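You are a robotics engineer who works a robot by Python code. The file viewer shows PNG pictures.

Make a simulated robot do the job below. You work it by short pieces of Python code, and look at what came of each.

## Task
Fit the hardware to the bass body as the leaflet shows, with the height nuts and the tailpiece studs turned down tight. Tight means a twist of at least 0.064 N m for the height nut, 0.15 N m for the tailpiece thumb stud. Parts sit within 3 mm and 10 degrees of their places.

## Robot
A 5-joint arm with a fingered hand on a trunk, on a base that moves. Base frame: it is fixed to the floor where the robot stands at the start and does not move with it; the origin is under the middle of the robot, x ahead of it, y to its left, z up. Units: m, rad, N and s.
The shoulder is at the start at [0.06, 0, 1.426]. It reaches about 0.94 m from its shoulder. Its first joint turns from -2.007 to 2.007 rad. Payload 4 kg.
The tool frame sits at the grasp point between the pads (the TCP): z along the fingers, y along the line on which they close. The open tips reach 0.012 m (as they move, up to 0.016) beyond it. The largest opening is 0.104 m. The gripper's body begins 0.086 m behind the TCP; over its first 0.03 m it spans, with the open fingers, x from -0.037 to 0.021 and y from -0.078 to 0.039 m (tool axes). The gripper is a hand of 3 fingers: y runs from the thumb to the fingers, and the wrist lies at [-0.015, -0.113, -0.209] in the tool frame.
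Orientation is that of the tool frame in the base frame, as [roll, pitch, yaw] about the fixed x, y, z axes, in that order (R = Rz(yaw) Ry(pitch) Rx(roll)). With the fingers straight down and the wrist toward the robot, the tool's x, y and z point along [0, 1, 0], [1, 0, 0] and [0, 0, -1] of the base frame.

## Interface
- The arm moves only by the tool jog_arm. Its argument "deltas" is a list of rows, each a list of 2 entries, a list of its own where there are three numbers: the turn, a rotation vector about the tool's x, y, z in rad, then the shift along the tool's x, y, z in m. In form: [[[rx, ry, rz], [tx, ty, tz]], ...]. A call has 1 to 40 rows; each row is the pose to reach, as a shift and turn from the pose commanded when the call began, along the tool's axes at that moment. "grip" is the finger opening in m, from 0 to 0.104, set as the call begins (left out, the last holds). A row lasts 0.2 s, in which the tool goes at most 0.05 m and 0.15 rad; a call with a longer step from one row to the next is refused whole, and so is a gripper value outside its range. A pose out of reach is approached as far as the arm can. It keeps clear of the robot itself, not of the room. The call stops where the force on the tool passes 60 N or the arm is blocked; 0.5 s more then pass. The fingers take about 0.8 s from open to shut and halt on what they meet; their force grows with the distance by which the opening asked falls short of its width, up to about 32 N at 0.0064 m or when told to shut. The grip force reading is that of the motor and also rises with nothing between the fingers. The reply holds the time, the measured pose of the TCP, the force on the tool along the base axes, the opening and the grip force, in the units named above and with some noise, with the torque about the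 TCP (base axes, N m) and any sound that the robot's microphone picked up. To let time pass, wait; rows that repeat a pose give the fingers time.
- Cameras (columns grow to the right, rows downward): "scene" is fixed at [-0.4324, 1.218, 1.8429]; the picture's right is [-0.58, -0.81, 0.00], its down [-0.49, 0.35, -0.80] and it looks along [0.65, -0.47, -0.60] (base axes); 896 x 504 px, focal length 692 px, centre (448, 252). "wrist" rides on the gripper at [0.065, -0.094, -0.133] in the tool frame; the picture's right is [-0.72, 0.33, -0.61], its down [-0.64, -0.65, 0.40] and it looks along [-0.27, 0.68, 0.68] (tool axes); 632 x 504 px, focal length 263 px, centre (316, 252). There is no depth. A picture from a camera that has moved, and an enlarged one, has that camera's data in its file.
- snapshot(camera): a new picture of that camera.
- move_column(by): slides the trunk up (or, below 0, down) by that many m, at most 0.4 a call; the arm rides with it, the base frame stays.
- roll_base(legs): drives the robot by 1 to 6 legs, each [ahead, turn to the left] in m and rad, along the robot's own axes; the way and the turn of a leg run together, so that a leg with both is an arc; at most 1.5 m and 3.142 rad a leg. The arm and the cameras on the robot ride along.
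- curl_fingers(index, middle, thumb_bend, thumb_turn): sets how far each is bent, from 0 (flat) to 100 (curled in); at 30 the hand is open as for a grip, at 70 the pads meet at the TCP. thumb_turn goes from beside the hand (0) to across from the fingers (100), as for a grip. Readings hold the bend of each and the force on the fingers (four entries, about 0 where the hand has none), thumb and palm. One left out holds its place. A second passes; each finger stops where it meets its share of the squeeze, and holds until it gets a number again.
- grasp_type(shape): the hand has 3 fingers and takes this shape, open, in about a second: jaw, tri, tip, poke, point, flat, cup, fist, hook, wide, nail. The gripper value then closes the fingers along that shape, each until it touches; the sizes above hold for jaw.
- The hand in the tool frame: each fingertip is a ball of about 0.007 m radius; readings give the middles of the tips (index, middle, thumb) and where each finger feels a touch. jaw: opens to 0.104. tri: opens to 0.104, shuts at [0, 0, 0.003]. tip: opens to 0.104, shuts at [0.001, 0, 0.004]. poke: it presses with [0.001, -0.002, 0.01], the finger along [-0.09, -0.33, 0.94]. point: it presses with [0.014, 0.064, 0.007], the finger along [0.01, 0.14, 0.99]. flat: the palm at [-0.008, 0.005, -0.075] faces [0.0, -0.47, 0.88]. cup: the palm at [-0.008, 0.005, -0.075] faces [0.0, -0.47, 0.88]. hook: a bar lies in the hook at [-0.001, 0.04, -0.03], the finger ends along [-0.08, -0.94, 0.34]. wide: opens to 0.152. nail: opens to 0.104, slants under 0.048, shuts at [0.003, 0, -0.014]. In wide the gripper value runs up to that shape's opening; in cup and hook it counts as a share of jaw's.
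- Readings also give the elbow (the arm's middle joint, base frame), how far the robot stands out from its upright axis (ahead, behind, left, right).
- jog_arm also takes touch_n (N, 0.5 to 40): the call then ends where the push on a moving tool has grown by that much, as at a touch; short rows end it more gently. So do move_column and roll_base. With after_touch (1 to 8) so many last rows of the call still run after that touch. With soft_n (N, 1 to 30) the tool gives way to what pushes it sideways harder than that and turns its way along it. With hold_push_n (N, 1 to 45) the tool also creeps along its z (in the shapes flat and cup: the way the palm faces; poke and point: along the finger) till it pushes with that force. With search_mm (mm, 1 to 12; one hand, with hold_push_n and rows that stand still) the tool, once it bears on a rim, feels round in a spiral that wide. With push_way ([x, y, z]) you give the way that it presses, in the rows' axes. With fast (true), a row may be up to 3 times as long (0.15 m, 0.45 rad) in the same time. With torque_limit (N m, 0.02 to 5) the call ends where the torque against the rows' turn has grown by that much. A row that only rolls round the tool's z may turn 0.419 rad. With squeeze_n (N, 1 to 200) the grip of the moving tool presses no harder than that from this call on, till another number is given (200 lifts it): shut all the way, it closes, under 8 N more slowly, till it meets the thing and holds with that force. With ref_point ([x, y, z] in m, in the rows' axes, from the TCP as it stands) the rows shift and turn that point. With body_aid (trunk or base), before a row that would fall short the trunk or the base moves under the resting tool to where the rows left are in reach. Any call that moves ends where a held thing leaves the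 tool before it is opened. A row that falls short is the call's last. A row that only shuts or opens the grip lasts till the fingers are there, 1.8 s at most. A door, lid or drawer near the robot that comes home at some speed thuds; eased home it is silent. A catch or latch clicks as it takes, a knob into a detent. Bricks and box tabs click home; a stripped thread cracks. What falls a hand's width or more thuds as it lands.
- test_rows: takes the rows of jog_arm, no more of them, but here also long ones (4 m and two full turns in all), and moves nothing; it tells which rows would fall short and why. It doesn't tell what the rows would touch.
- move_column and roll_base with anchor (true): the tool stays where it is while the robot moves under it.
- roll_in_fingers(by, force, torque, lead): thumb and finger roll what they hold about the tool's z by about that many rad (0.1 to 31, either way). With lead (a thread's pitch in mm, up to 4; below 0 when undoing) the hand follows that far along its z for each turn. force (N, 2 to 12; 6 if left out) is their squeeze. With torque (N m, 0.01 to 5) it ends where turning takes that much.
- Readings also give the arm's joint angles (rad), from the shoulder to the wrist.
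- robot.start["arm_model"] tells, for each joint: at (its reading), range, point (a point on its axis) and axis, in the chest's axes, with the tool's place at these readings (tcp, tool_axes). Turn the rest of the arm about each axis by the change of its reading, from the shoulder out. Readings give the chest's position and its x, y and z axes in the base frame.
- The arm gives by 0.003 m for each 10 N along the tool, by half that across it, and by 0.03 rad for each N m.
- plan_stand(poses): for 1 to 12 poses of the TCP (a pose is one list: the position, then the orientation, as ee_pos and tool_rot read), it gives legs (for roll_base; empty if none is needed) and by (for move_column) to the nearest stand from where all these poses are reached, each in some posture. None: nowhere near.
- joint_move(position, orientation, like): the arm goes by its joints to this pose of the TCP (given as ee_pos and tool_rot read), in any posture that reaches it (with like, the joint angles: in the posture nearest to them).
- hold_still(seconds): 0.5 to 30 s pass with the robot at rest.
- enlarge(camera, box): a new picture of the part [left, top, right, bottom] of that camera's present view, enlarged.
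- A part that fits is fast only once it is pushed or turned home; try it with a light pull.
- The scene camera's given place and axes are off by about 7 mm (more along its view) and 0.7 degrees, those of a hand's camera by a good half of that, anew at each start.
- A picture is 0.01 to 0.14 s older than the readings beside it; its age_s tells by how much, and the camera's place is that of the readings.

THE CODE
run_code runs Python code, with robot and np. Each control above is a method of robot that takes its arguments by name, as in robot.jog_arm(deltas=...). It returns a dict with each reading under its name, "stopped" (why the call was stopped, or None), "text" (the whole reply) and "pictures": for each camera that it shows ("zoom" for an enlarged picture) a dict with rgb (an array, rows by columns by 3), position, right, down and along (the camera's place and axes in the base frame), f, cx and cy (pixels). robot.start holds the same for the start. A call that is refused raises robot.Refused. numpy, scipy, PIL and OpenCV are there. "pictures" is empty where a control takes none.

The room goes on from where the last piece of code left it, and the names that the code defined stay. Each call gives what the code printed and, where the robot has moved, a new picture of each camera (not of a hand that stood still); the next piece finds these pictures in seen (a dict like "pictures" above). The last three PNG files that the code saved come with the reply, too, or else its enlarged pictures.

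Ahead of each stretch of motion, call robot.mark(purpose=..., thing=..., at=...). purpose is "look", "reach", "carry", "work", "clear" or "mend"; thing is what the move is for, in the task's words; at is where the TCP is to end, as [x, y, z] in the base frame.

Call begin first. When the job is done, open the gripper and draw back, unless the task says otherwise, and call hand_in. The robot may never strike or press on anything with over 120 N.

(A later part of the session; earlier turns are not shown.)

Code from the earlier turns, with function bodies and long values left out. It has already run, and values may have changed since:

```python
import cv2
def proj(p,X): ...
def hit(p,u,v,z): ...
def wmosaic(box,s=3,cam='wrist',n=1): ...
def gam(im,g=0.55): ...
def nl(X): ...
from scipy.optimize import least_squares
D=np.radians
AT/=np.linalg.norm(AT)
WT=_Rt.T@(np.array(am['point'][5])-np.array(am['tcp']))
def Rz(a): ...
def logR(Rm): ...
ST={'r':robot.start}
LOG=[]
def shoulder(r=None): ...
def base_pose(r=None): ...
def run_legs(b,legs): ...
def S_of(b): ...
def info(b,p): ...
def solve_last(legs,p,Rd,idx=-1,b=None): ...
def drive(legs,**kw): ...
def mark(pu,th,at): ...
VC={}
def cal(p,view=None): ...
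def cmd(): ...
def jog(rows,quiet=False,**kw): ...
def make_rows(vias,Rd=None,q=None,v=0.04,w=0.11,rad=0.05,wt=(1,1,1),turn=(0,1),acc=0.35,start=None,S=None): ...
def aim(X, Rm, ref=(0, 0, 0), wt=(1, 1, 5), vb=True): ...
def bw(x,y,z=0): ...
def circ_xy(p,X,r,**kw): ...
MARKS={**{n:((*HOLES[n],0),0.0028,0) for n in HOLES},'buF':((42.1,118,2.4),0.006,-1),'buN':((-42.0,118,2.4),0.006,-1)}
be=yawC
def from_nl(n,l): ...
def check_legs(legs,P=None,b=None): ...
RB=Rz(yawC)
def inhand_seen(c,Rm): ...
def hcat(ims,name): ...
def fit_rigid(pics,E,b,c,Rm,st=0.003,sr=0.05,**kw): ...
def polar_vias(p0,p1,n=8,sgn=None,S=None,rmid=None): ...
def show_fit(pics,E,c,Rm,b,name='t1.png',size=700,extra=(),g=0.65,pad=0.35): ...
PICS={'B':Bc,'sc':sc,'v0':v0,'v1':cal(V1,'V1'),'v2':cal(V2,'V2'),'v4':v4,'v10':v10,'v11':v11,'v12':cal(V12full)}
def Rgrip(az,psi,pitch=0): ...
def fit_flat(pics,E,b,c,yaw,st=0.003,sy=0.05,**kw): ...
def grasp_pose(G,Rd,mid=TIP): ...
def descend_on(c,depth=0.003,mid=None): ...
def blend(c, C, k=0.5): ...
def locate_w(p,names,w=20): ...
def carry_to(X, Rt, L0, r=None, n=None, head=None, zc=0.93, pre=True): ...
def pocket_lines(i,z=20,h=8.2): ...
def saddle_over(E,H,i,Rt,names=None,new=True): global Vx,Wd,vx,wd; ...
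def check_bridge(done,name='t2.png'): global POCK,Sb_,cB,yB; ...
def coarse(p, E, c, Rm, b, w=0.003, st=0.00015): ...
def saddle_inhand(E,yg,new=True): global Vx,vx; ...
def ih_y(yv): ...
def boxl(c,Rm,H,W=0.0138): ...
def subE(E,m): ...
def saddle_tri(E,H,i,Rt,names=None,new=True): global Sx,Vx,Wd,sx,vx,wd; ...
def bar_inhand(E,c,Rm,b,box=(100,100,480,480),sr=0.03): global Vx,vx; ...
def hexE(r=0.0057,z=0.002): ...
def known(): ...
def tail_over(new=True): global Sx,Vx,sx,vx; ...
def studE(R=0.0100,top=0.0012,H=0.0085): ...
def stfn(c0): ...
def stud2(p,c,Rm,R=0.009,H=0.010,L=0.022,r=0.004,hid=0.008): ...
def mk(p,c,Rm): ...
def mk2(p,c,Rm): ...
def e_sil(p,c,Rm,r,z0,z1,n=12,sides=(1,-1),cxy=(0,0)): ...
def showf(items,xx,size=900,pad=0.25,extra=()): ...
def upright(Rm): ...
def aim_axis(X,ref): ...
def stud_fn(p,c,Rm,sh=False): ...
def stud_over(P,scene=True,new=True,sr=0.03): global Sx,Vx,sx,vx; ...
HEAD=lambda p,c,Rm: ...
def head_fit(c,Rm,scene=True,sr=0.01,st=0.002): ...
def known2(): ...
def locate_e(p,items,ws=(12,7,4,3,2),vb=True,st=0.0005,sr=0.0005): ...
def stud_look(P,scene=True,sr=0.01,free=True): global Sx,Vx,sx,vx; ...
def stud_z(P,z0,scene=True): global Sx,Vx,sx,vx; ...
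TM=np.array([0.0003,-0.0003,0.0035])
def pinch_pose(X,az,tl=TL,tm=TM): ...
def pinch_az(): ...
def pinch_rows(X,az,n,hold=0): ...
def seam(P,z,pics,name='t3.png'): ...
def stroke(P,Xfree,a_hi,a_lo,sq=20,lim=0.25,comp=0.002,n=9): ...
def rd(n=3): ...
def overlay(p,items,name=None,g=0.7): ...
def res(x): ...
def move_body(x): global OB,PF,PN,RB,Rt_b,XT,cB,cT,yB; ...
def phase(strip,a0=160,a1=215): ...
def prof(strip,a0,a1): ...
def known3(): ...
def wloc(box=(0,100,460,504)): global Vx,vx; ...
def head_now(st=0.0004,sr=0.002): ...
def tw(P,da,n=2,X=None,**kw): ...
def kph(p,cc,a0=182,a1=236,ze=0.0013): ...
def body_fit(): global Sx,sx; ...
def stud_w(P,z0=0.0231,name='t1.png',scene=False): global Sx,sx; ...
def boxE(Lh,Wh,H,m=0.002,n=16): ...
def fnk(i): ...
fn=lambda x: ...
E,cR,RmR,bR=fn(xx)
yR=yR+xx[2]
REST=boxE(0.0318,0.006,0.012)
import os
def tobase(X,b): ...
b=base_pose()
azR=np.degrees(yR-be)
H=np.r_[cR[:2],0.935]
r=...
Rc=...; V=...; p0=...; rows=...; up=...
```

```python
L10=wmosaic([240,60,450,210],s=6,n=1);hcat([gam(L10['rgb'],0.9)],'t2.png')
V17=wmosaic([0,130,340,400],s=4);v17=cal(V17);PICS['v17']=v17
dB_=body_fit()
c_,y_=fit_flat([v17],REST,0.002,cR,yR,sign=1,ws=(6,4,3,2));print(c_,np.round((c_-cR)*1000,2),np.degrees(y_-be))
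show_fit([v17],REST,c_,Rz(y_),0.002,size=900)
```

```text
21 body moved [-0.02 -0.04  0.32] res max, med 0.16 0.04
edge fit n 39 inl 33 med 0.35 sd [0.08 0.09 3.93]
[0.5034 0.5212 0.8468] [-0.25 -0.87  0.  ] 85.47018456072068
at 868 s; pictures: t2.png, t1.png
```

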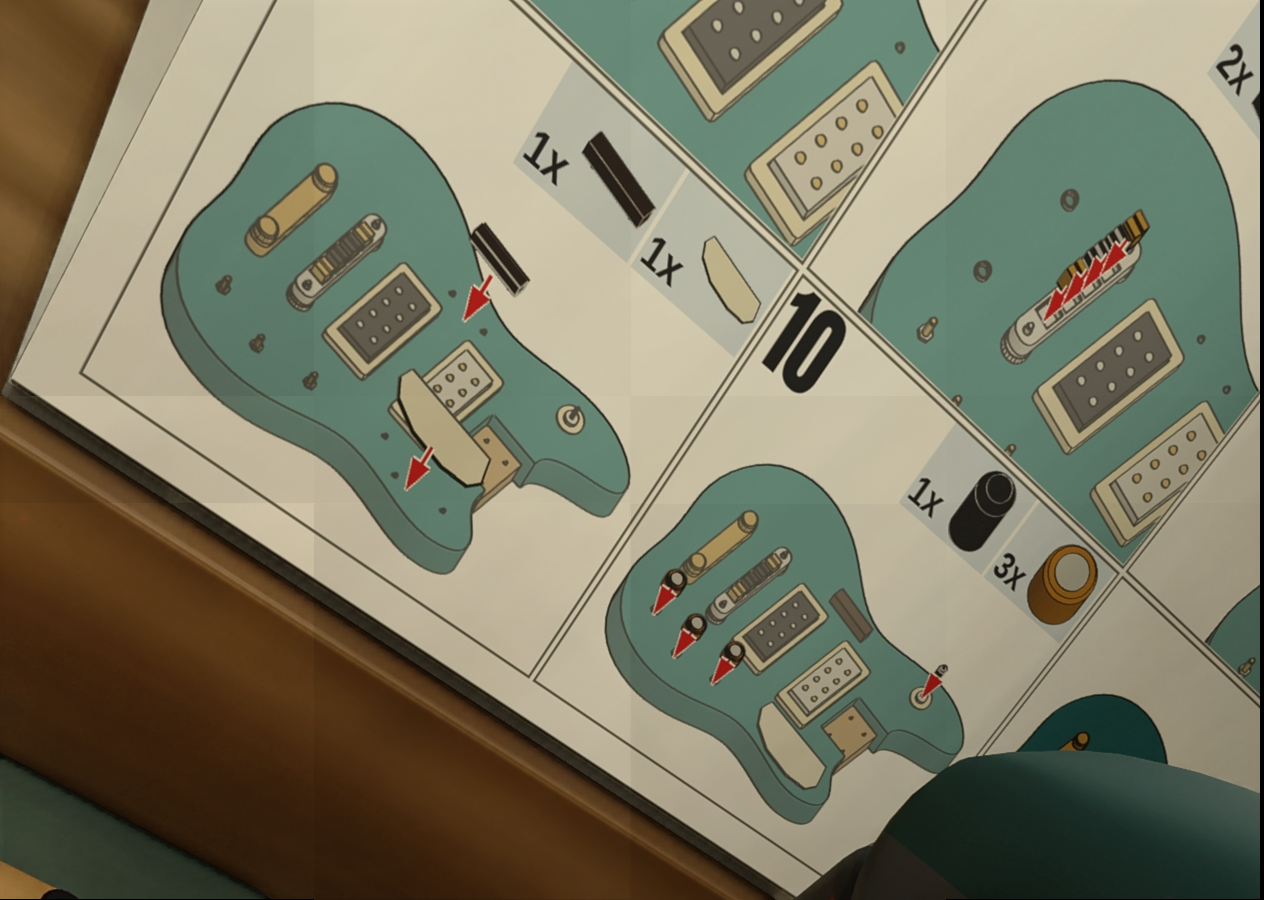

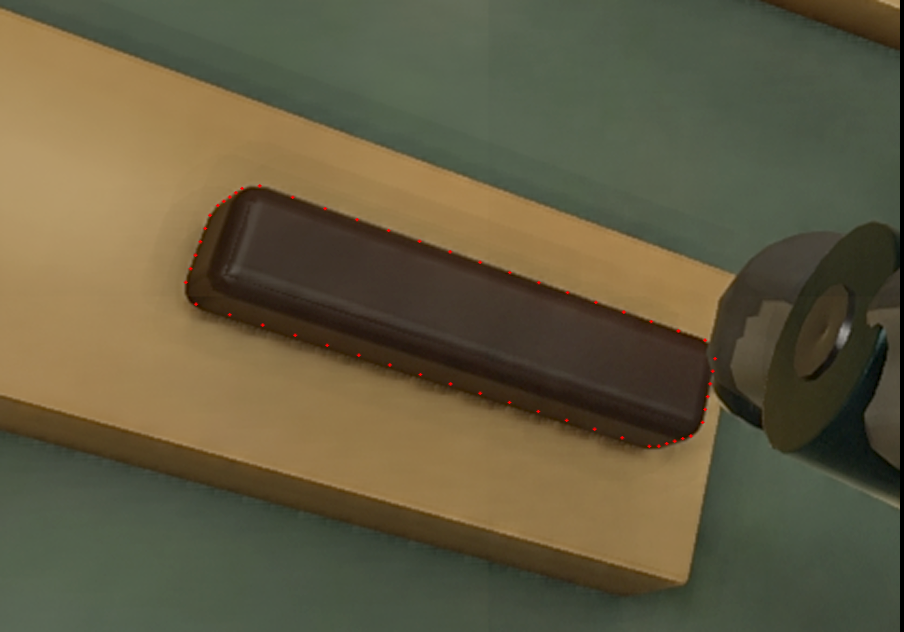

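```python
b=base_pose();legs=[[-0.32,D(91)-(b[2]-be)]];check_legs(legs)
r=drive(legs,anchor=True);print(r['joint angles'],r['chest position']);print(r['text'][-400:])
```

```text
clear {'legL': 0.336, 'legR': 0.328, 'wall': 0.362, 'edge': 0.099, 'stool': 0.589}
t 869.4 p [0.5035 0.5224 0.9362] yawY -6.64 z [-0.0033 -0.0057] F [-0.1, -0.9, 0.3] T [0.0, 0.01, -0.01] gap 0.0267 gf 0.0 ff [0.1, 0.0, 0.0, 0.1, 0.1, 0.0] | stops so far: 1, the hardest at 80 N / cut short: leg 1
  base [ 0.1815  0.5419 -0.0383] [0.3066 0.4823] -16.126592872338364
[0.086, 1.403, 0.0, 2.41, 0.0, -1.316, -0.007] [0.1815, 0.5419, 1.4261]
s: [0.086, 1.403, 0.0, 2.41, 0.0, -1.316, -0.007]
elbow: [0.5786, 0.5006, 1.4464]
trunk travel left (down, up): [-0.939, 0.051]
robot x, y, heading: [0.1825, 0.5443, -0.039]
stands out: [0.473, 0.286, 0.326, 0.326]
chest position: [0.1815, 0.5419, 1.4261]
chest axes: [[0.9993, -0.0383, 0.0003], [0.0383, 0.9993, -0.0001], [-0.0003, 0.0001, 1.0]]
stops so far: 1, the hardest at 80 N
cut short: leg 1
at 869 s; pictures: scene, wrist
```

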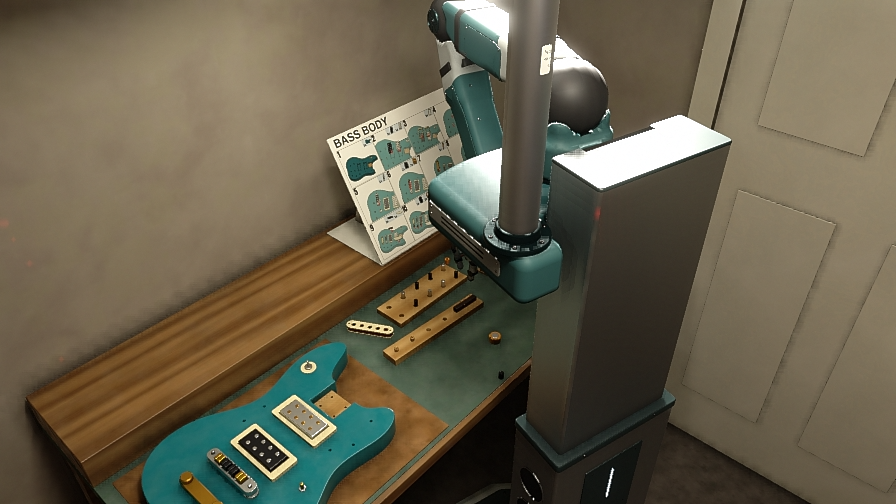

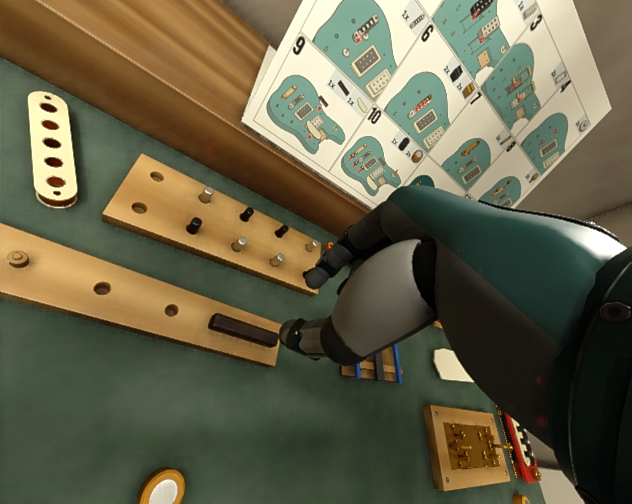

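```python
seen_=set()
for r in LOG:
    if r.get('shape')=='tip' and 'fingertips' in r:
        k=(round(r['finger_gap'],3),r['grip_force']>3)
        if k in seen_: continue
        seen_.add(k);print(r['t'],r['finger_gap'],r['grip_force'],r['fingertips'][0],r['fingertips'][2],np.round(r['tool_rot'],2),r['ee_pos'][2],{k:v for k,v in r.items() if 'touch' in k})
```

```text
137.4 0.0975 0.0 [-0.0004, 0.0578, 0.0021] [0.0003, -0.059, 0.0007] [ 3.14 -0.    1.88] 0.9337 {}
140.3 0.0364 0.0 [-0.0001, 0.0247, 0.0038] [-0.0006, -0.0264, 0.0037] [-3.14  0.    1.38] 0.8813 {}
143.6 0.0204 8.3 [0.0002, 0.0152, 0.0052] [-0.0002, -0.0198, 0.0038] [-3.14  0.    1.38] 0.8508 {'touch': [[0.001, 0.0112, 0.0044], None, [0.0002, -0.0133, 0.0031]]}
169.3 0.0287 0.0 [0.0057, 0.0198, 0.0035] [-0.0043, -0.0218, 0.0036] [ 3.14 -0.    2.16] 0.8771 {}
226.7 0.0259 0.1 [0.0067, 0.0183, 0.0033] [-0.0095, -0.0196, 0.0033] [-3.14 -0.    2.16] 0.8767 {}
288.3 0.028 0.0 [-0.0008, 0.0216, 0.0026] [-0.0008, -0.0184, 0.0018] [-3.14  0.    2.16] 0.8771 {'touch': [None, None, [-0.0004, -0.0118, 0.0039]]}
290.4 0.0183 12.6 [0.0005, 0.0093, 0.0019] [-0.0005, -0.012, 0.0] [3.14 0.   2.16] 0.8813 {'touch': [[-0.0006, 0.0099, 0.0086], None, [-0.0007, -0.0127, 0.01]]}
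291.5 0.0344 0.1 [-0.0007, 0.0248, 0.0035] [0.0003, -0.026, 0.0027] [-3.14  0.    2.16] 0.8896 {}
417.3 0.0967 0.2 [0.0003, 0.0562, 0.003] [0.0012, -0.0579, 0.002] [3.14 0.3  2.86] 0.926 {}
423.2 0.1011 0.1 [-0.0003, 0.0576, 0.002] [-0.0001, -0.0605, 0.0014] [3.14 0.3  1.84] 0.9257 {}
424.4 0.0441 0.1 [-0.0011, 0.0269, 0.0034] [0.0, -0.031, 0.003] [-3.14  0.3   1.82] 0.8518 {}
425.5 0.0378 0.1 [0.0003, 0.0262, 0.0043] [-0.0001, -0.027, 0.0032] [-3.14  0.3   1.82] 0.8342 {'touch': [[0.0035, 0.0276, 0.0123], None, [0.0041, -0.0301, 0.0118]]}
426.8 0.0148 11.8 [0.0, 0.0121, 0.0047] [0.0002, -0.0201, 0.0028] [3.14 0.3  1.82] 0.8347 {'touch': [[0.0006, 0.0101, 0.0081], None, [0.0003, -0.0149, 0.003]]}
427.9 0.0142 11.8 [0.0012, 0.0111, 0.0041] [0.0002, -0.0201, 0.0028] [3.14 0.3  1.82] 0.851 {'touch': [[0.0009, 0.0076, 0.0037], None, [0.0003, -0.0151, 0.0029]]}
441.6 0.0351 0.1 [-0.0008, 0.0236, 0.0042] [0.002, -0.025, 0.0029] [ 3.11  0.3  -2.88] 0.8853 {}
453.4 0.0273 0.1 [0.0002, 0.0224, 0.004] [0.0, -0.0224, 0.0028] [ 3.14 -0.13  2.02] 0.8583 {}
456.5 0.0107 7.8 [0.0011, 0.0102, 0.0048] [-0.0003, -0.0136, 0.002] [ 3.14 -0.13  2.02] 0.837 {'touch': [[0.0011, 0.0055, 0.0041], None, [0.0, -0.0076, 0.002]]}
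463.6 0.0092 7.8 [0.0011, 0.0102, 0.0048] [0.0005, -0.0147, 0.0028] [ 3.13 -0.13  1.78] 0.9317 {'touch': [[0.0007, 0.0056, 0.0032], None, [0.0007, -0.0077, 0.0027]]}
468.3 0.0208 0.0 [-0.0007, 0.0173, 0.004] [0.0012, -0.0188, 0.0031] [ 3.13 -0.12  1.78] 0.895 {}
478.8 0.0099 8.0 [0.0005, 0.0119, 0.004] [-0.0002, -0.0125, 0.0028] [-3.14  0.01  1.75] 0.8353 {'touch': [[0.0011, 0.0075, 0.0042], None, [-0.0002, -0.0073, 0.0035]]}
489.9 0.0172 0.0 [0.001, 0.0133, 0.0026] [0.0, -0.0137, 0.002] [3.14 0.01 1.81] 0.8966 {'touch': [[0.004, 0.0142, 0.0113], None, None]}
516.5 0.0233 0.0 [0.0001, 0.0184, 0.0049] [0.0005, -0.0181, 0.0027] [ 3.14  0.31 -2.95] 0.897 {}
529.1 0.012 8.1 [0.0009, 0.0133, 0.004] [-0.0007, -0.0123, 0.0032] [-3.14  0.3   1.86] 0.8355 {'touch': [[0.0005, 0.0089, 0.003], None, [0.0007, -0.0058, 0.0025]]}
542.6 0.0125 7.8 [0.0013, 0.0128, 0.0031] [0.0003, -0.011, 0.0027] [ 3.13  0.31 -2.92] 0.8947 {'touch': [[0.0008, 0.0096, 0.0042], None, [0.0003, -0.0068, 0.0026]]}
570.0 0.033 0.2 [-0.0007, 0.0228, 0.0038] [-0.0002, -0.0247, 0.0028] [ 3.11  0.3  -2.91] 0.8776 {'touch': [None, None, [0.0031, -0.0281, 0.012]]}
574.5 0.0319 0.1 [-0.0007, 0.0228, 0.0038] [0.0, -0.0243, 0.0024] [ 3.14 -0.    1.9 ] 0.8791 {}
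641.7 0.0184 0.0 [0.0068, 0.017, 0.0052] [-0.0068, -0.0192, 0.0038] [ 3.1  -0.    2.93] 0.8902 {}
654.5 0.0157 20.1 [0.0001, 0.0135, 0.0045] [-0.0008, -0.0156, 0.0023] [ 3.08  0.38 -2.9 ] 0.8886 {'touch': [[0.001, 0.0091, 0.0035], None, [0.0003, -0.0111, 0.0025]]}
662.6 0.0299 0.1 [0.0, 0.0211, 0.0037] [-0.0001, -0.0214, 0.0014] [ 3.07 -0.02  2.91] 0.8875 {}
675.2 0.0056 32.2 [0.0017, 0.005, 0.0017] [0.0029, -0.0068, 0.0005] [ 3.07 -0.13  2.77] 0.8935 {'touch': [[0.0032, 0.0073, 0.0091], None, [0.0039, -0.008, 0.0069]]}
737.4 0.0192 0.0 [0.0074, 0.0159, 0.0053] [-0.0075, -0.0192, 0.003] [ 3.09 -0.    3.05] 0.8878 {}
766.0 0.0188 12.0 [0.0009, 0.0132, 0.0031] [-0.0002, -0.0161, 0.0023] [ 3.09 -0.    3.05] 0.8871 {'touch': [[0.0009, 0.0094, 0.0039], None, [0.0012, -0.0113, 0.0028]]}
782.5 0.0074 30.2 [0.0028, -0.0028, -0.0009] [0.0122, 0.0178, -0.0124] [ 3.06 -0.08  2.97] 0.8901 {}
783.1 0.0065 0.0 [0.0017, 0.0051, 0.0027] [0.0119, 0.0057, -0.0022] [ 3.06 -0.07  2.97] 0.8909 {}
785.2 0.053 0.0 [0.0007, 0.0215, 0.0038] [-0.0102, -0.0463, 0.0016] [ 3.07 -0.08  2.97] 0.8912 {'touch': [None, None, [-0.0164, -0.0529, 0.0019]]}
796.5 0.0306 0.2 [0.0014, 0.0219, 0.004] [-0.0002, -0.0223, 0.0028] [3.08 0.02 2.96] 0.887 {}
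800.4 0.0171 24.1 [0.0016, 0.0103, 0.0039] [-0.0002, -0.0175, 0.0023] [ 3.08  0.39 -2.77] 0.8884 {'touch': [[0.0011, 0.0074, 0.0029], None, [0.0013, -0.013, 0.0027]]}
827.9 0.0045 4.8 [0.0019, 0.0022, 0.0019] [0.0121, 0.0056, -0.005] [3.06 0.01 3.08] 0.8922 {'touch': [[0.0041, 0.0023, 0.0006], None, None]}
828.6 0.0032 4.4 [0.0019, 0.0021, 0.0029] [0.0111, 0.0037, -0.0037] [3.06 0.01 3.07] 0.893 {}
852.8 0.0245 0.0 [0.0042, 0.0158, 0.0043] [-0.0024, -0.0211, 0.003] [3.07 0.02 3.07] 0.8873 {}
854.9 0.02 0.2 [-0.0003, 0.0176, 0.0046] [0.0, -0.0192, 0.0029] [3.08 0.04 2.99] 0.8884 {'touch': [None, None, [0.002, -0.0146, 0.0078]]}
861.8 0.0223 0.1 [0.0041, 0.0168, 0.0038] [-0.0036, -0.0212, 0.0021] [3.08 0.04 2.99] 0.8879 {}
at 869 s; pictures: none, as the robot has not moved
```

```python
cR2=(cR+c_)/2;yR2=(yR+y_)/2;azc=np.degrees(yR2-be)-90
def psi_for(G,az,pitch,mid=TM,x0=0):
    S=shoulder()
    def f(x):
        Rd=Rgrip(az,x[0],pitch);return line_err_S(S,G-Rd@mid,Rd)
    return least_squares(f,[x0]).x[0]
def line_err_S(S,p,Rd):
    Wp=np.asarray(p)+Rd@WT;a=(Rd@AT)[:2];a=a/np.linalg.norm(a);d=Wp[:2]-S[:2];return a[0]*d[1]-a[1]*d[0]
G=cR2-[0,0,0.003];ps=psi_for(G,azc,-2.5);print(azc,ps)
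Rh=Rgrip(azc,ps,-2.5);p,q=grasp_pose(G,Rh,TM);print(p,np.degrees(q))
rows=make_rows([p+[0,0,0.045],p+[0,0,0.016]],q=q,v=0.025,rad=0.01,turn=(0,0.8));t=robot.test_rows(deltas=rows)['text'];print(t)
rows2=make_rows([p+[0,0,0.045],p],q=q,v=0.025,rad=0.01,turn=(0,0.6));t2=robot.test_rows(deltas=rows2)['text'];print(t2)
if t.startswith('every') and t2.startswith('every'):
    mark('reach','thumb rest',p);jog(rows,grip=0.024)
    Vx=wmosaic([150,220,400,420],s=4);vx=cal(Vx);VC['now']=np.zeros(6)
    c2=coarse(vx,REST,cR2,Rz(yR2),0.002,w=0.003);c2,y2=fit_flat([vx],REST,0.002,hit(vx,*proj(vx,c2),cR2[2]),yR2,sign=1,ws=(6,4,3,2));print(c2,np.round((c2-cR2)*1000,2),np.degrees(y2-be))
    show_fit([vx],REST,c2,Rz(y2),0.002,size=900)
```

```text
-4.475584231532125 -11.499368342141358
resid deg [-0.  0. -0.]
[0.5036 0.5221 0.8473] [ -3.9217 -17.7033]
every row is in reach
fingertips at the last pose, as now bent (base frame): [[0.525, 0.526, 0.86], [0.498, 0.522, 0.911], [0.482, 0.518, 0.86]]
every row is in reach
fingertips at the last pose, as now bent (base frame): [[0.525, 0.526, 0.844], [0.498, 0.522, 0.895], [0.482, 0.518, 0.844]]
t 870.9 p [0.5034 0.5209 0.8634] yawY 9.45 z [ 0.0695 -0.192 ] F [-0.4, -0.8, 0.5] T [-0.01, 0.0, -0.01] gap 0.0229 gf 0.0 ff [0.0, 0.1, 0.0, 0.0, 0.0, 0.1] | stops so far: 1, the hardest at 80 N
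edge fit n 34 inl 33 med 0.41 sd [0.08 0.08 4.73]
[0.5033 0.523  0.8468] [-0.18  1.34  0.  ] 85.65169555417613
at 871 s; pictures: scene, wrist, t1.png
```

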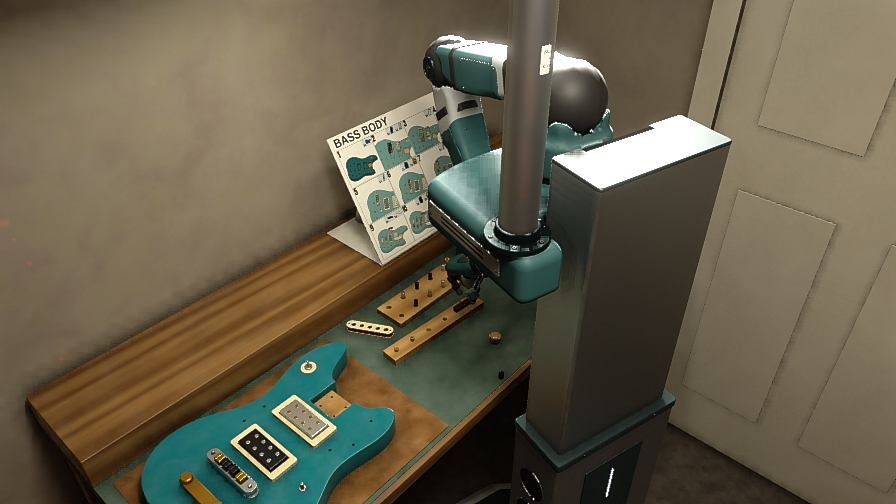

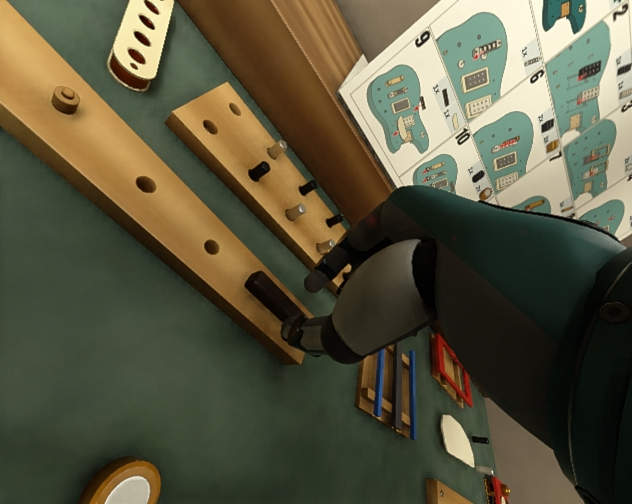

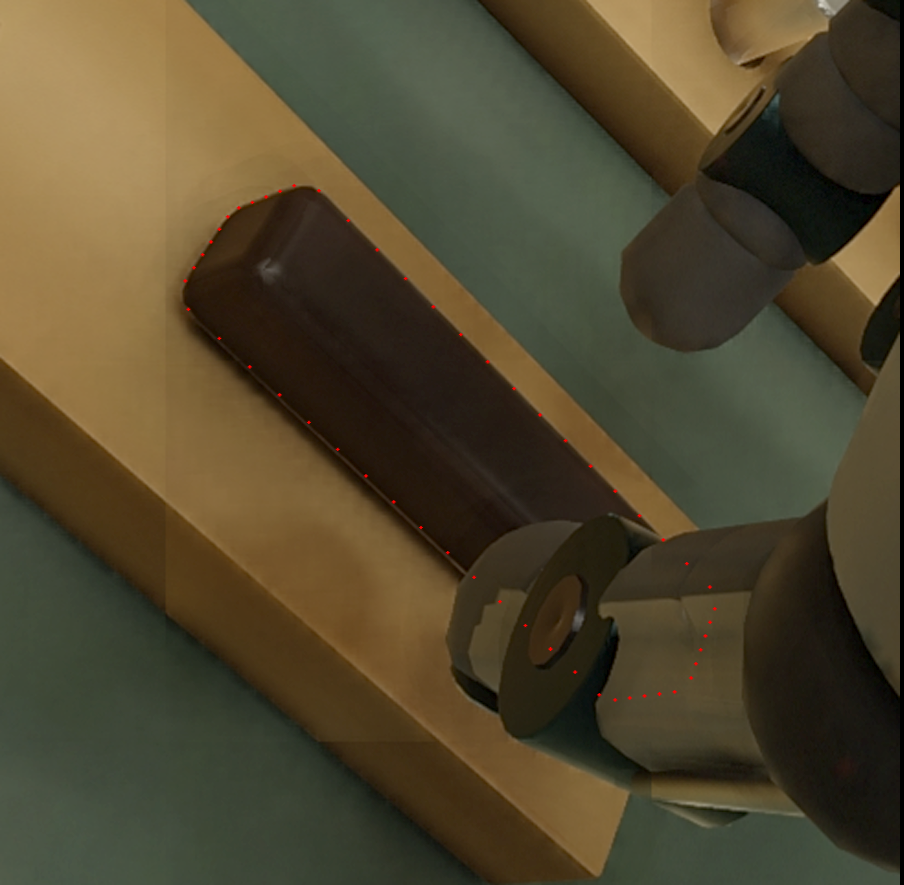

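```python
cR3=np.r_[(c2[:2]*2+cR2[:2])/3,cR2[2]]
r=descend_on(cR3,0.0029,TM);print(r['fingertips'],r.get('touch'))
if not r['stopped'] and max(r['finger forces'])<3:
    r=jog([[[0,0,0],[0,0,0]]]*4,grip=0.0,squeeze_n=12);print(r['fingertips'],r.get('touch'))
```

```text
descend [ -0.07   1.11 -16.39]
t 871.8 p [0.5042 0.523  0.8484] yawY 9.40 z [ 0.0698 -0.189 ] F [0.9, 0.7, 0.7] T [0.01, 0.01, -0.02] gap 0.0229 gf 0.1 ff [0.1, 0.0, 0.0, 0.0, 0.1, 0.0] | stops so far: 1, the hardest at 80 N
[[-0.0002, 0.0175, 0.004], [-0.0089, -0.0038, -0.0466], [-0.0006, -0.0201, 0.0032]] None
t 873.5 p [0.5033 0.5216 0.849 ] yawY 9.40 z [ 0.0698 -0.189 ] F [-0.6, -0.6, 2.8] T [-0.01, -0.01, -0.02] gap 0.0110 gf 11.8 ff [10.1, 0.0, 0.0, 0.1, 9.5, 0.0] | mean force: [-0.58, 0.3, 1.58] / touch: [[0.0027, 0.0042, 0.0037], -, [0.0013, -0.015, 0.0083]] / stops so far: 1, the hardest at 80 N
[[0.0024, 0.0083, 0.003], [-0.0093, -0.0033, -0.055], [0.0001, -0.0163, 0.0036]] [[0.0027, 0.0042, 0.0037], None, [0.0013, -0.015, 0.0083]]
at 874 s; pictures: scene, wrist
```

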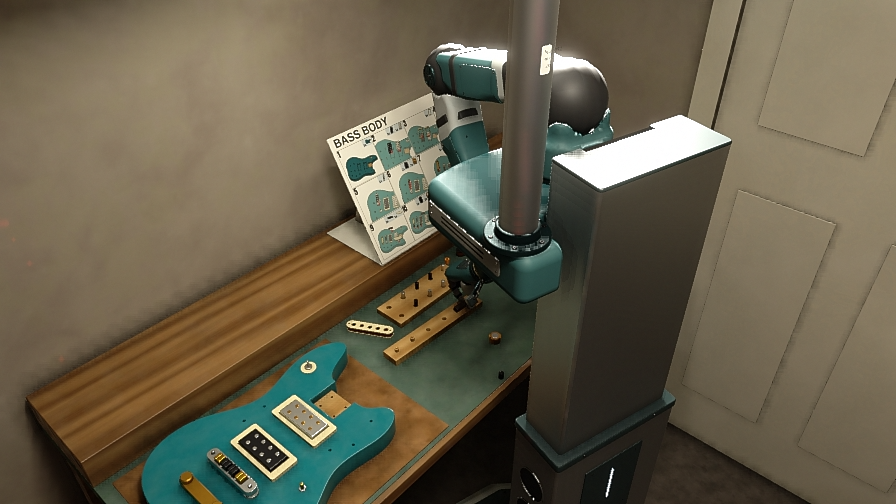

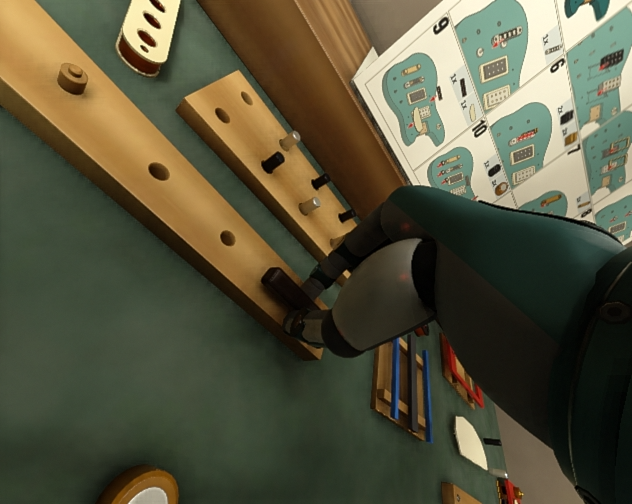

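```python
mark('carry','thumb rest',bw(84,-42,12))
p0,Rc=cmd()
r=jog([[[0,0,0],(Rc.T@np.array([0,0,z])).tolist()] for z in(0.002,0.005,0.010,0.018,0.030,0.045,0.06)]);print(r['fingertips'],r.get('touch'))
Vx=wmosaic([220,230,380,380],s=6,n=2);hcat([gam(Vx['rgb'],0.6)],'t1.png')
```

```text
t 875.4 p [0.5035 0.5224 0.9077] yawY 9.40 z [ 0.0698 -0.189 ] F [-0.5, 0.1, -0.7] T [0.03, -0.02, 0.02] gap 0.0098 gf 11.7 ff [9.9, 0.0, 0.0, 0.0, 10.0, 0.1] | touch: [[0.0008, 0.0052, 0.0044], -, [-0.0003, -0.008, 0.0018]] / stops so far: 1, the hardest at 80 N
[[0.0009, 0.0096, 0.0045], [-0.0094, -0.0019, -0.0587], [0.0004, -0.0133, 0.0031]] [[0.0008, 0.0052, 0.0044], None, [-0.0003, -0.008, 0.0018]]
at 875 s; pictures: scene, wrist, t1.png
```

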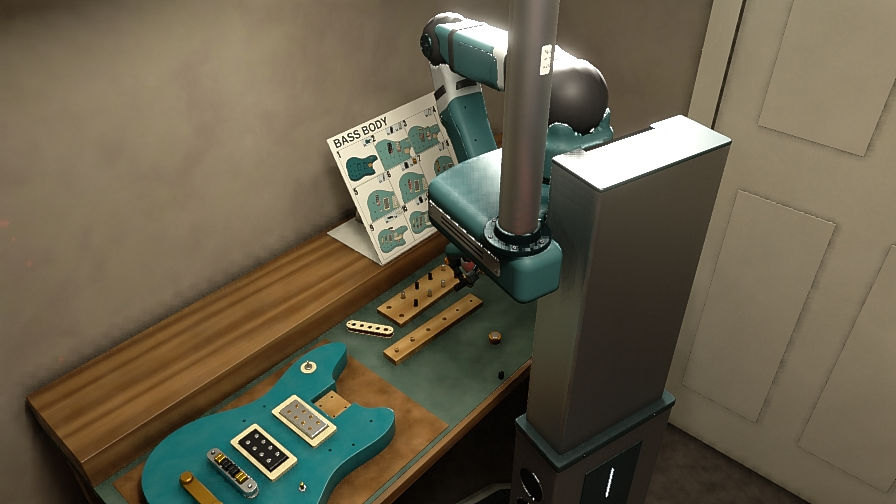

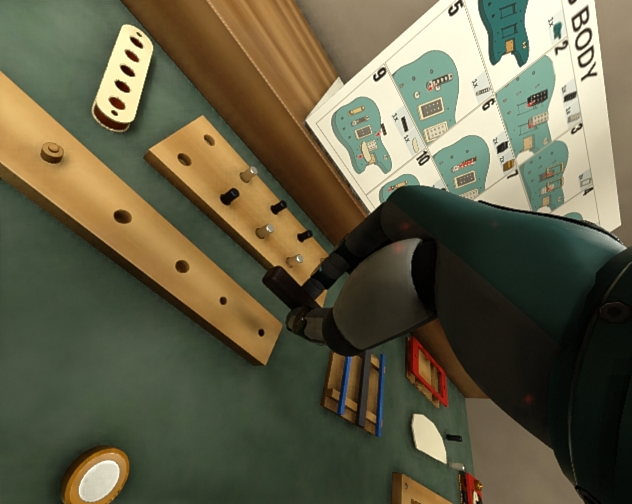

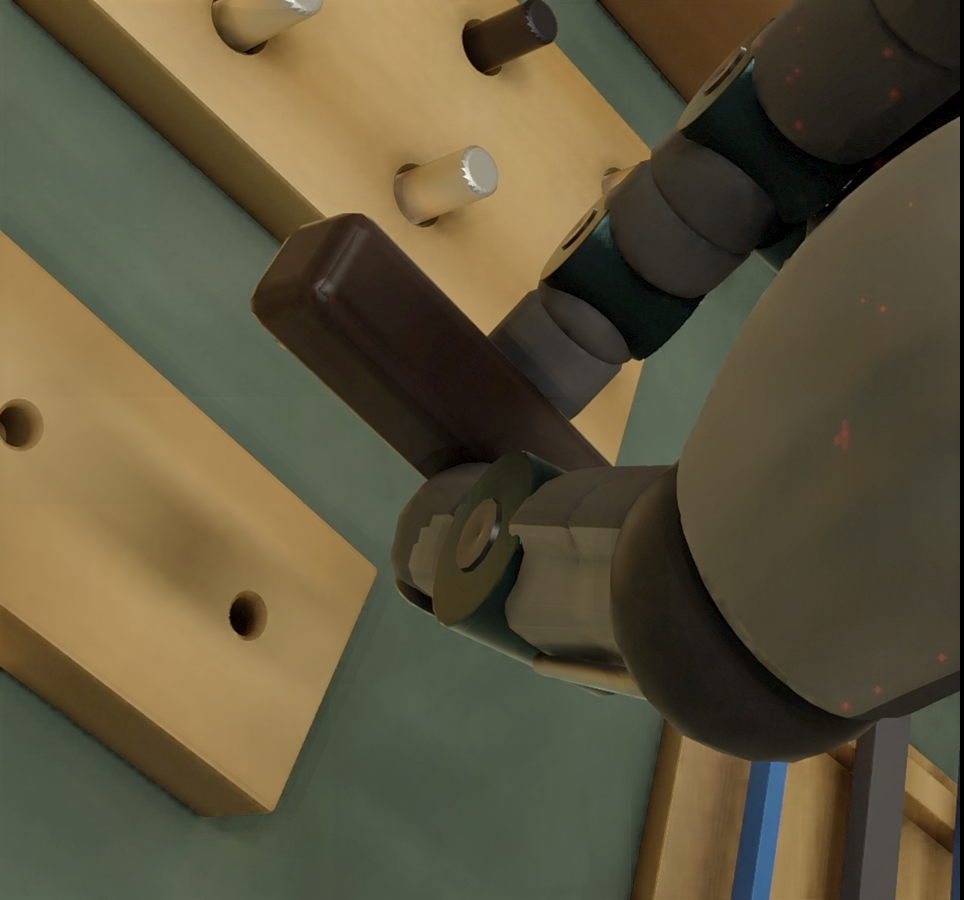

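```python
vx=cal(Vx);VC['now']=np.zeros(6)
RESTd=boxE(0.0318,0.006,0.012,n=32)
m=(RESTd[0][:,0]>0.001)|((RESTd[0][:,1]<0)&(RESTd[0][:,2]>-0.001)&(RESTd[0][:,0]>-0.015))
RESTv=subE(RESTd,m)
c0=cR3+[0,0,0.0595];R0r=Rz(yR2)
c1=coarse(vx,RESTv,c0,R0r,0.002,w=0.003)
c1,R1=fit_rigid([vx],RESTv,0.002,c1,R0r,st=0.0007,sr=0.02,ws=(10,6,4,3),sign=1)
print(np.round((c1-c0)*1000,2),np.degrees(logR(R0r.T@R1)))
inhand_seen(c1,R1);show_fit([vx],RESTv,c1,R1,0.002,size=900,extra=[np.array([c1+R1@[0.022,0,-0.012],c1+R1@[0.022,0,-0.019]])])
# rack holes
for s in(1,-1):
    o=circ_xy(vx,np.r_[cR3[:2],0.8346]+R0r@[0.022*s,0,0],0.003,w=25);print(s,o)
```

```text
edge fit n 48 inl 41 med 0.18 sd [ 0.82  0.14  0.66 15.39 42.4  13.95]
[-2.11 -0.03  3.61] [-1.4024  0.6098  1.1808]
in hand (seen) mm [ 0.2  -0.87 -1.45] [ -7.98   9.25 -91.06] lag mm [-1.46 -0.66  1.66]
1 (array([0.5009, 0.5433, 0.8346]), np.float64(0.0032400000000000003), np.float64(0.23192837620262444), array([ 21.599 , 424.4735]))
-1 (array([0.509 , 0.5   , 0.8346]), np.float64(0.0033300000000000005), np.float64(0.31052419207525134), array([248.8468, 615.239 ]))
at 875 s; pictures: t1.png
```

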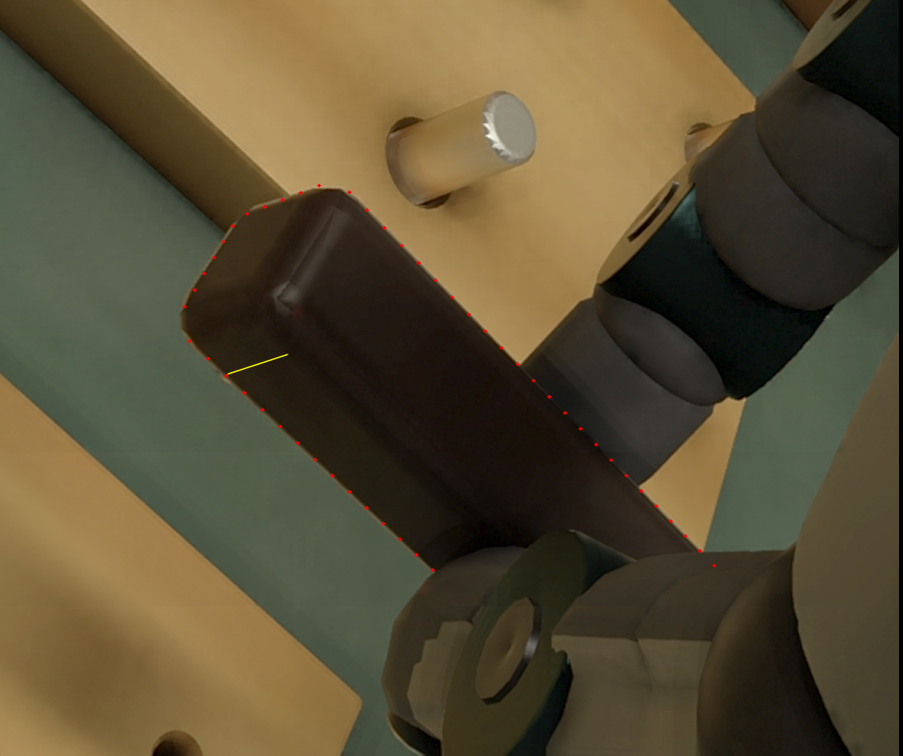

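```python
print([k for k in MARKS if k.startswith('th')],MARKS['th1'],MARKS['th2'])
XR=(bw(*MARKS['th1'][0])+bw(*MARKS['th2'][0]))/2+[0,0,0.012];d=bw(*MARKS['th1'][0])-bw(*MARKS['th2'][0]);RtR=Rz(np.arctan2(d[1],d[0]));print(XR,np.linalg.norm(d),np.degrees(np.arctan2(d[1],d[0])-be))
t,Q=ST['ih'];Rtool_t=RtR@Q.T;pt=XR-Rtool_t@t
b=base_pose();legs=solve_last([[-0.27,D(91)-(b[2]-be)],[0.55,0]],pt,Rtool_t);check_legs(legs,P=cmd()[0])
```

```text
['th1', 'th2'] ((84, -20, 0), 0.0028, 0) ((84, -64, 0), 0.0028, 0)
[0.4523 1.0285 0.8764] 0.04400000000000001 90.53671917326382
legs [[-0.27, 1.87], [0.634, 0.0]] err [0.]
base nl [0.1115 0.9751] head 91.0 r 0.595 q1 -105.2
  clear {'legL': 0.07, 'legR': 0.331, 'wall': 0.381, 'edge': 0.122, 'stool': 0.245}
  hand nl [[0.61, 0.39], [0.56, 0.54], [0.44, 0.65], [0.28, 0.69], [0.12, 0.66], [0.12, 0.66], [0.12, 0.82], [0.12, 0.98], [0.12, 1.14], [0.11, 1.3]]
at 875 s; pictures: none, as the robot has not moved
```

```python
Xq=np.r_[from_nl(0.11,1.45)[:2],0.5];out=[]
for k,p_ in list(PICS.items())+[(k,globals()[k]) for k in ('W0','WF','FULL','V12full','wa','wb')]:
    try:
        if (Xq-p_['position'])@p_['along']>0.05:
            u,v=proj(p_,Xq);H_,W_=p_['rgb'].shape[:2]
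            if -0.2*W_<u<1.2*W_ and -0.2*H_<v<1.2*H_: out.append(k);print(k,u,v,W_,H_)
    except Exception as e: print(k,e)
print(os.listdir('pics')[:5],len(os.listdir('pics')))
print([ (r['t'],np.round(nl(r['elbow']),2).tolist(),np.round(nl(r['ee_pos']),2).tolist()) for r in LOG if 'elbow' in r and nl(r['ee_pos'])[1]>0.9 and nl(r['ee_pos'])[0]<0.4][:20])
```

```text
vx 99.77301179041456 -200.76888517955126 1920 2016
W0 170.30338699113182 -27.221234698618446 632 504
WF 425.75846747782947 -68.05308674654623 1580 1260
['1353_scene.png', '1115_zoom.png', '1844_zoom.png', '011_zoom.png', '2301_scene.json'] 7092
[]
at 875 s; pictures: none, as the robot has not moved
```

```python
import json,glob
js=sorted(glob.glob('pics/*wrist.json'));print(len(js));print(open(js[0]).read()[:500])
cand=[]
for f in js:
    d=json.load(open(f));d=d.get('camera',d) if isinstance(d.get('camera',None),dict) else d
    try:
        Xq=np.r_[from_nl(0.11,1.45)[:2],0.9]
        if (Xq-d['position'])@d['along']>0.05:
            u,v=proj(d,Xq)
            if -60<u<632 and -60<v<504: cand.append((f,u,v,d))
    except Exception as e: pass
print(len(cand),[(c[0],int(c[1]),int(c[2])) for c in cand][:30])
```

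```text
500
{"position": [0.0488, 0.1967, 1.014], "right": [0.7919, 0.0458, 0.6089], "down": [0.3619, -0.8384, -0.4076], "along": [0.4918, 0.5431, -0.6806], "f": 262.9, "cx": 316.0, "cy": 252.0, "age_s": 0.104}
0 []
at 875 s; pictures: none, as the robot has not moved
```

```python
r=drive([legs[0]]);print(r['fingertips'],r.get('touch'))
```

```text
t 880.2 p [-0.0367  0.6773  0.9089] yawY 115.29 z [0.1637 0.1236] F [-0.5, 0.6, 0.2] T [0.02, -0.01, 0.0] gap 0.0113 gf 11.9 ff [10.1, 0.0, 0.0, 0.0, 10.1, 0.1] | touch: [[0.0028, 0.0045, 0.0042], -, [0.0008, -0.0088, 0.002]] / stops so far: 1, the hardest at 80 N / cut short: leg 1
  base [0.0309 0.3622 1.8033] [0.1172 0.3441] 89.38886820607469
[[0.0017, 0.0088, 0.003], [-0.0094, -0.0019, -0.0587], [0.0018, -0.0145, 0.0027]] [[0.0028, 0.0045, 0.0042], None, [0.0008, -0.0088, 0.002]]
at 880 s; pictures: scene, wrist
```

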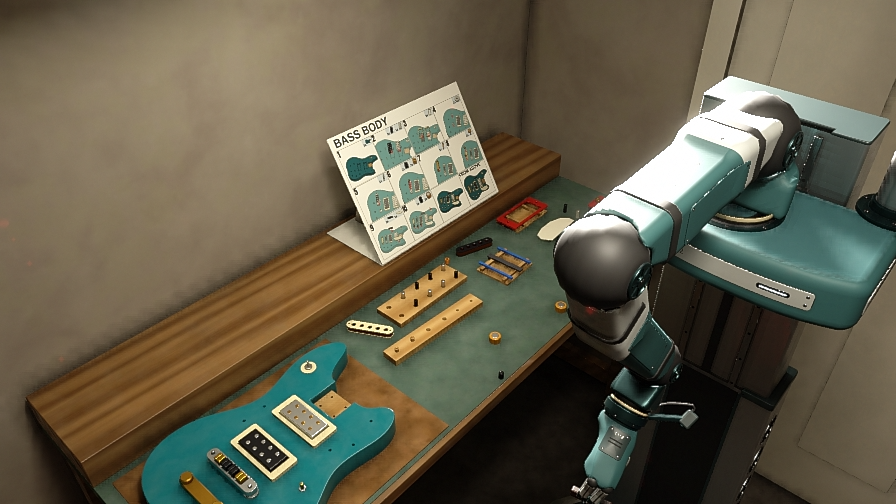

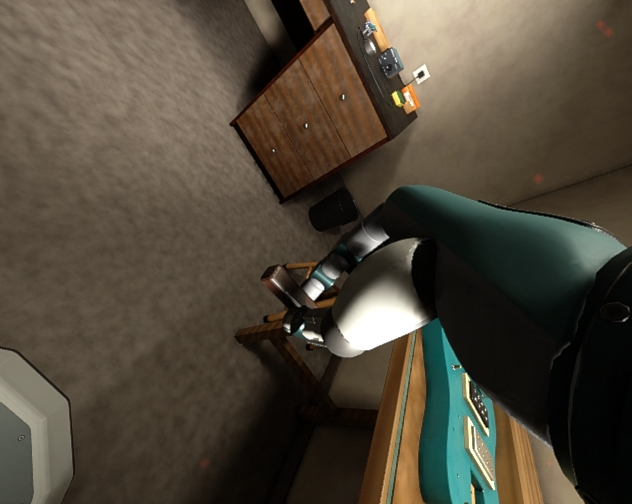

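```python
w=cal(seen['wrist']);print([np.round(nl(hit(w,u,v,0)),2) for u,v in[(232,124),(281,202),(236,338)]])
SPG=wmosaic([490,190,620,274],s=6,cam='scene',n=4);PICS['spg']=cal(SPG)
SLF=wmosaic([425,150,505,222],s=6,cam='scene',n=4)
SK=wmosaic([440,280,589,400],s=6,cam='scene',n=2);PICS['sk']=cal(SK)
hcat([cv2.resize(SLF['rgb'],None,fx=2.5,fy=2.5,interpolation=cv2.INTER_CUBIC),gam(SPG['rgb'],0.8)],'t1.png')
legs2=solve_last([[0.6,0]],pt,Rtool_t);check_legs(legs2)
```

```text
[array([-0.4 ,  1.88]), array([0.11, 1.88]), array([0.47, 1.1 ])]
legs [[0.627, 0.0]] err [0.]
base nl [0.1239 0.9714] head 89.4 r 0.581 q1 -103.6
  clear {'legL': 0.06, 'legR': 0.336, 'wall': 0.384, 'edge': 0.159, 'stool': 0.24}
at 880 s; pictures: t1.png
```

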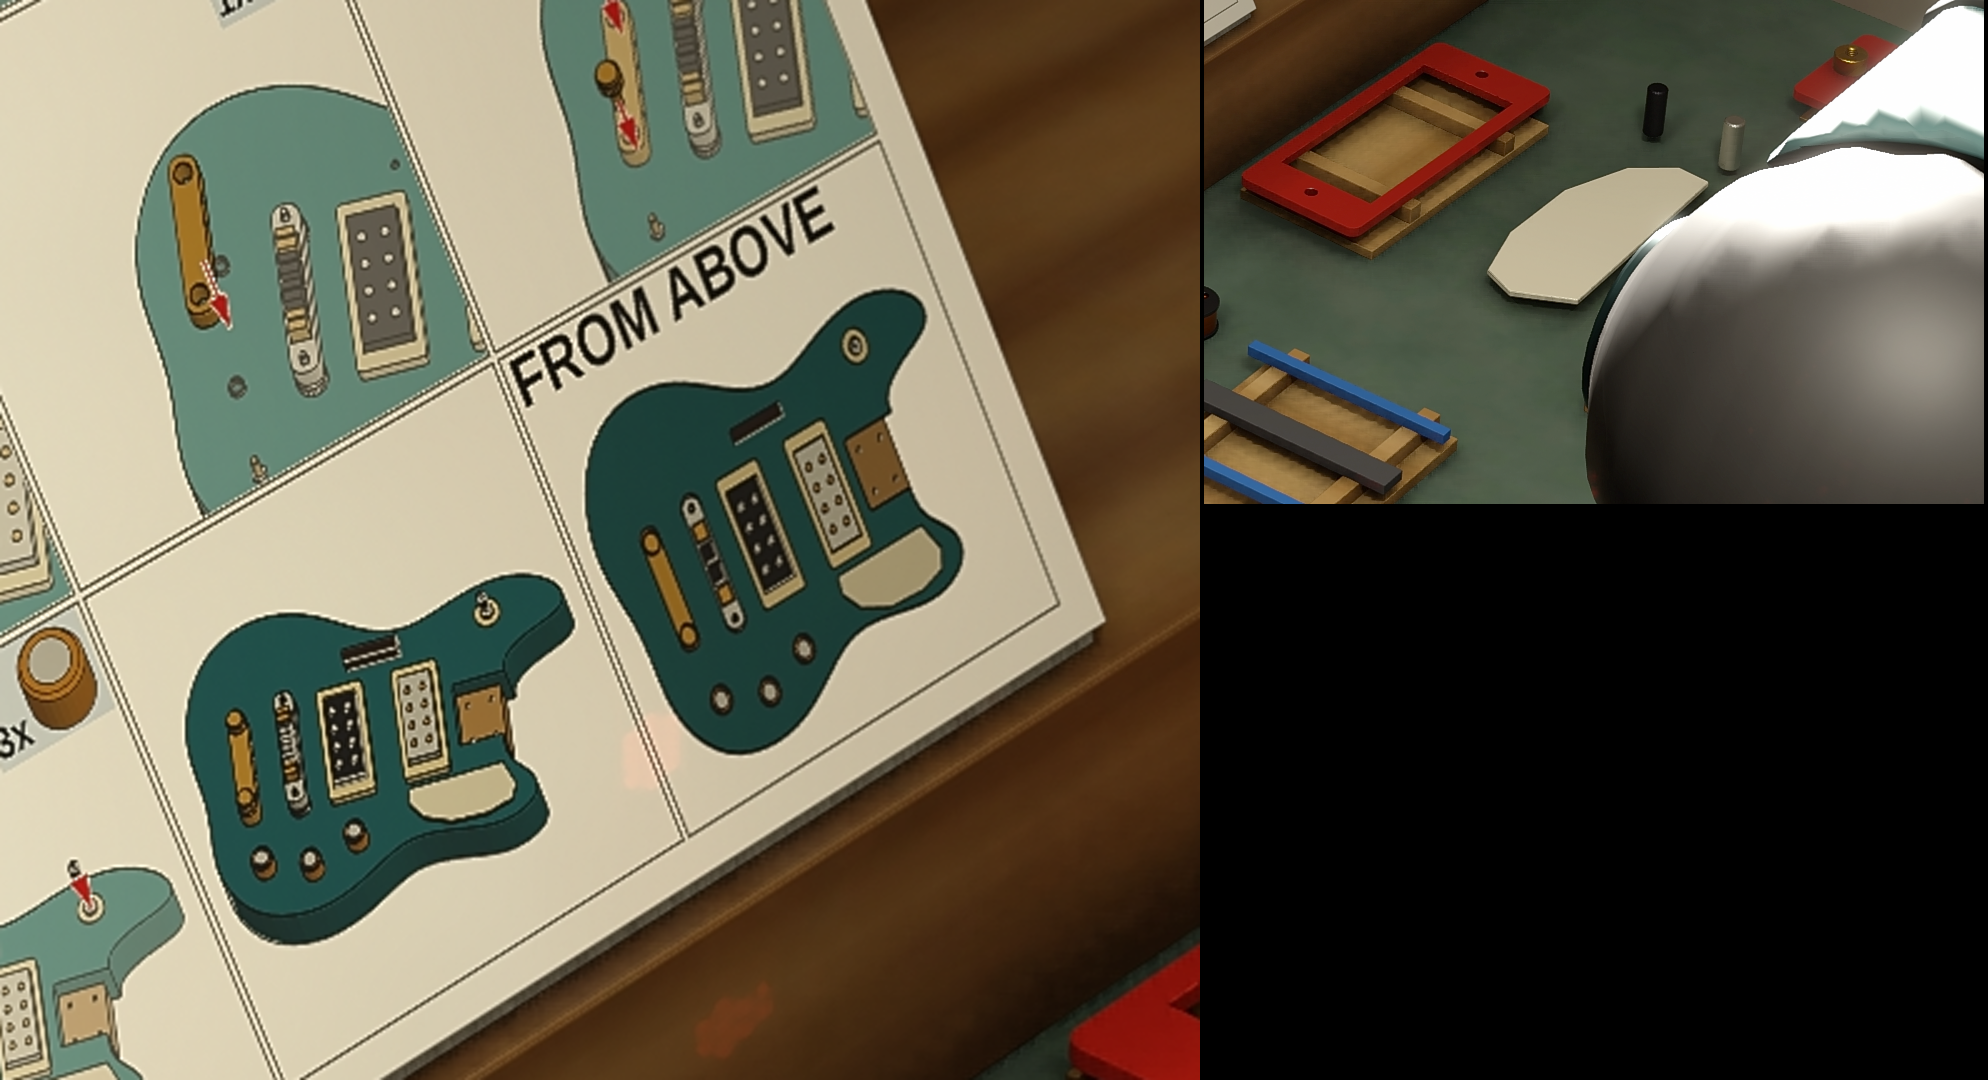

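```python
r=drive(legs2)
if not r['stopped']:
    VC['now']=np.zeros(6)
    p,q=aim(XR+[0,0,0.016],RtR,wt=(1,1,3));p0,Rc=cmd()
    top=np.r_[p[:2],0.945];V=polar_vias(np.r_[p0[:2],0.95],top,6,rmid=0.42)
    print([np.round(nl(v),2).tolist() for v in V])
    rows=make_rows(V+[p],q=q,v=0.045,rad=0.03,turn=(0,0.8));t=robot.test_rows(deltas=rows)['text'];print(len(rows),t)
    if t.startswith('every'): r=jog(rows);print(r['fingertips'],r.get('touch'))
```

```text
t 883.5 p [-0.1753  1.286   0.9082] yawY 114.81 z [0.1664 0.1209] F [0.8, 0.7, 0.4] T [-0.02, 0.01, -0.01] gap 0.0113 gf 12.2 ff [10.1, 0.0, 0.0, 0.0, 10.1, 0.1] | touch: [[0.0016, 0.0044, 0.0042], -, [0.0015, -0.0091, 0.002]] / stops so far: 1, the hardest at 80 N
  base [-0.1102  0.9704  1.7945] [0.1267 0.9684] 88.88297666226988
aim [0.4533 1.0282 0.891 ] resid deg [ 0.15 -0.    0.01]
[[0.23, 1.32], [0.35, 1.32], [0.46, 1.28], [0.57, 1.19], [0.65, 1.05], [0.69, 0.89]]
22 every row is in reach
fingertips at the last pose, as now bent (base frame): [[0.461, 1.032, 0.888], [0.45, 1.03, 0.951], [0.439, 1.027, 0.887]]
t 888.5 p [0.4539 1.0281 0.8901] yawY 13.31 z [ 0.0584 -0.1773] F [-0.2, -0.1, 0.4] T [-0.02, 0.01, 0.02] gap 0.0107 gf 11.4 ff [9.9, 0.1, 0.0, 0.0, 9.9, 0.0] | touch: [[0.0006, 0.0044, 0.0026], -, [0.0009, -0.0088, 0.0025]] / stops so far: 1, the hardest at 80 N
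[[0.0008, 0.0077, 0.0033], [-0.0094, -0.0019, -0.0587], [0.0009, -0.014, 0.0037]] [[0.0006, 0.0044, 0.0026], None, [0.0009, -0.0088, 0.0025]]
at 888 s; pictures: scene, wrist
```

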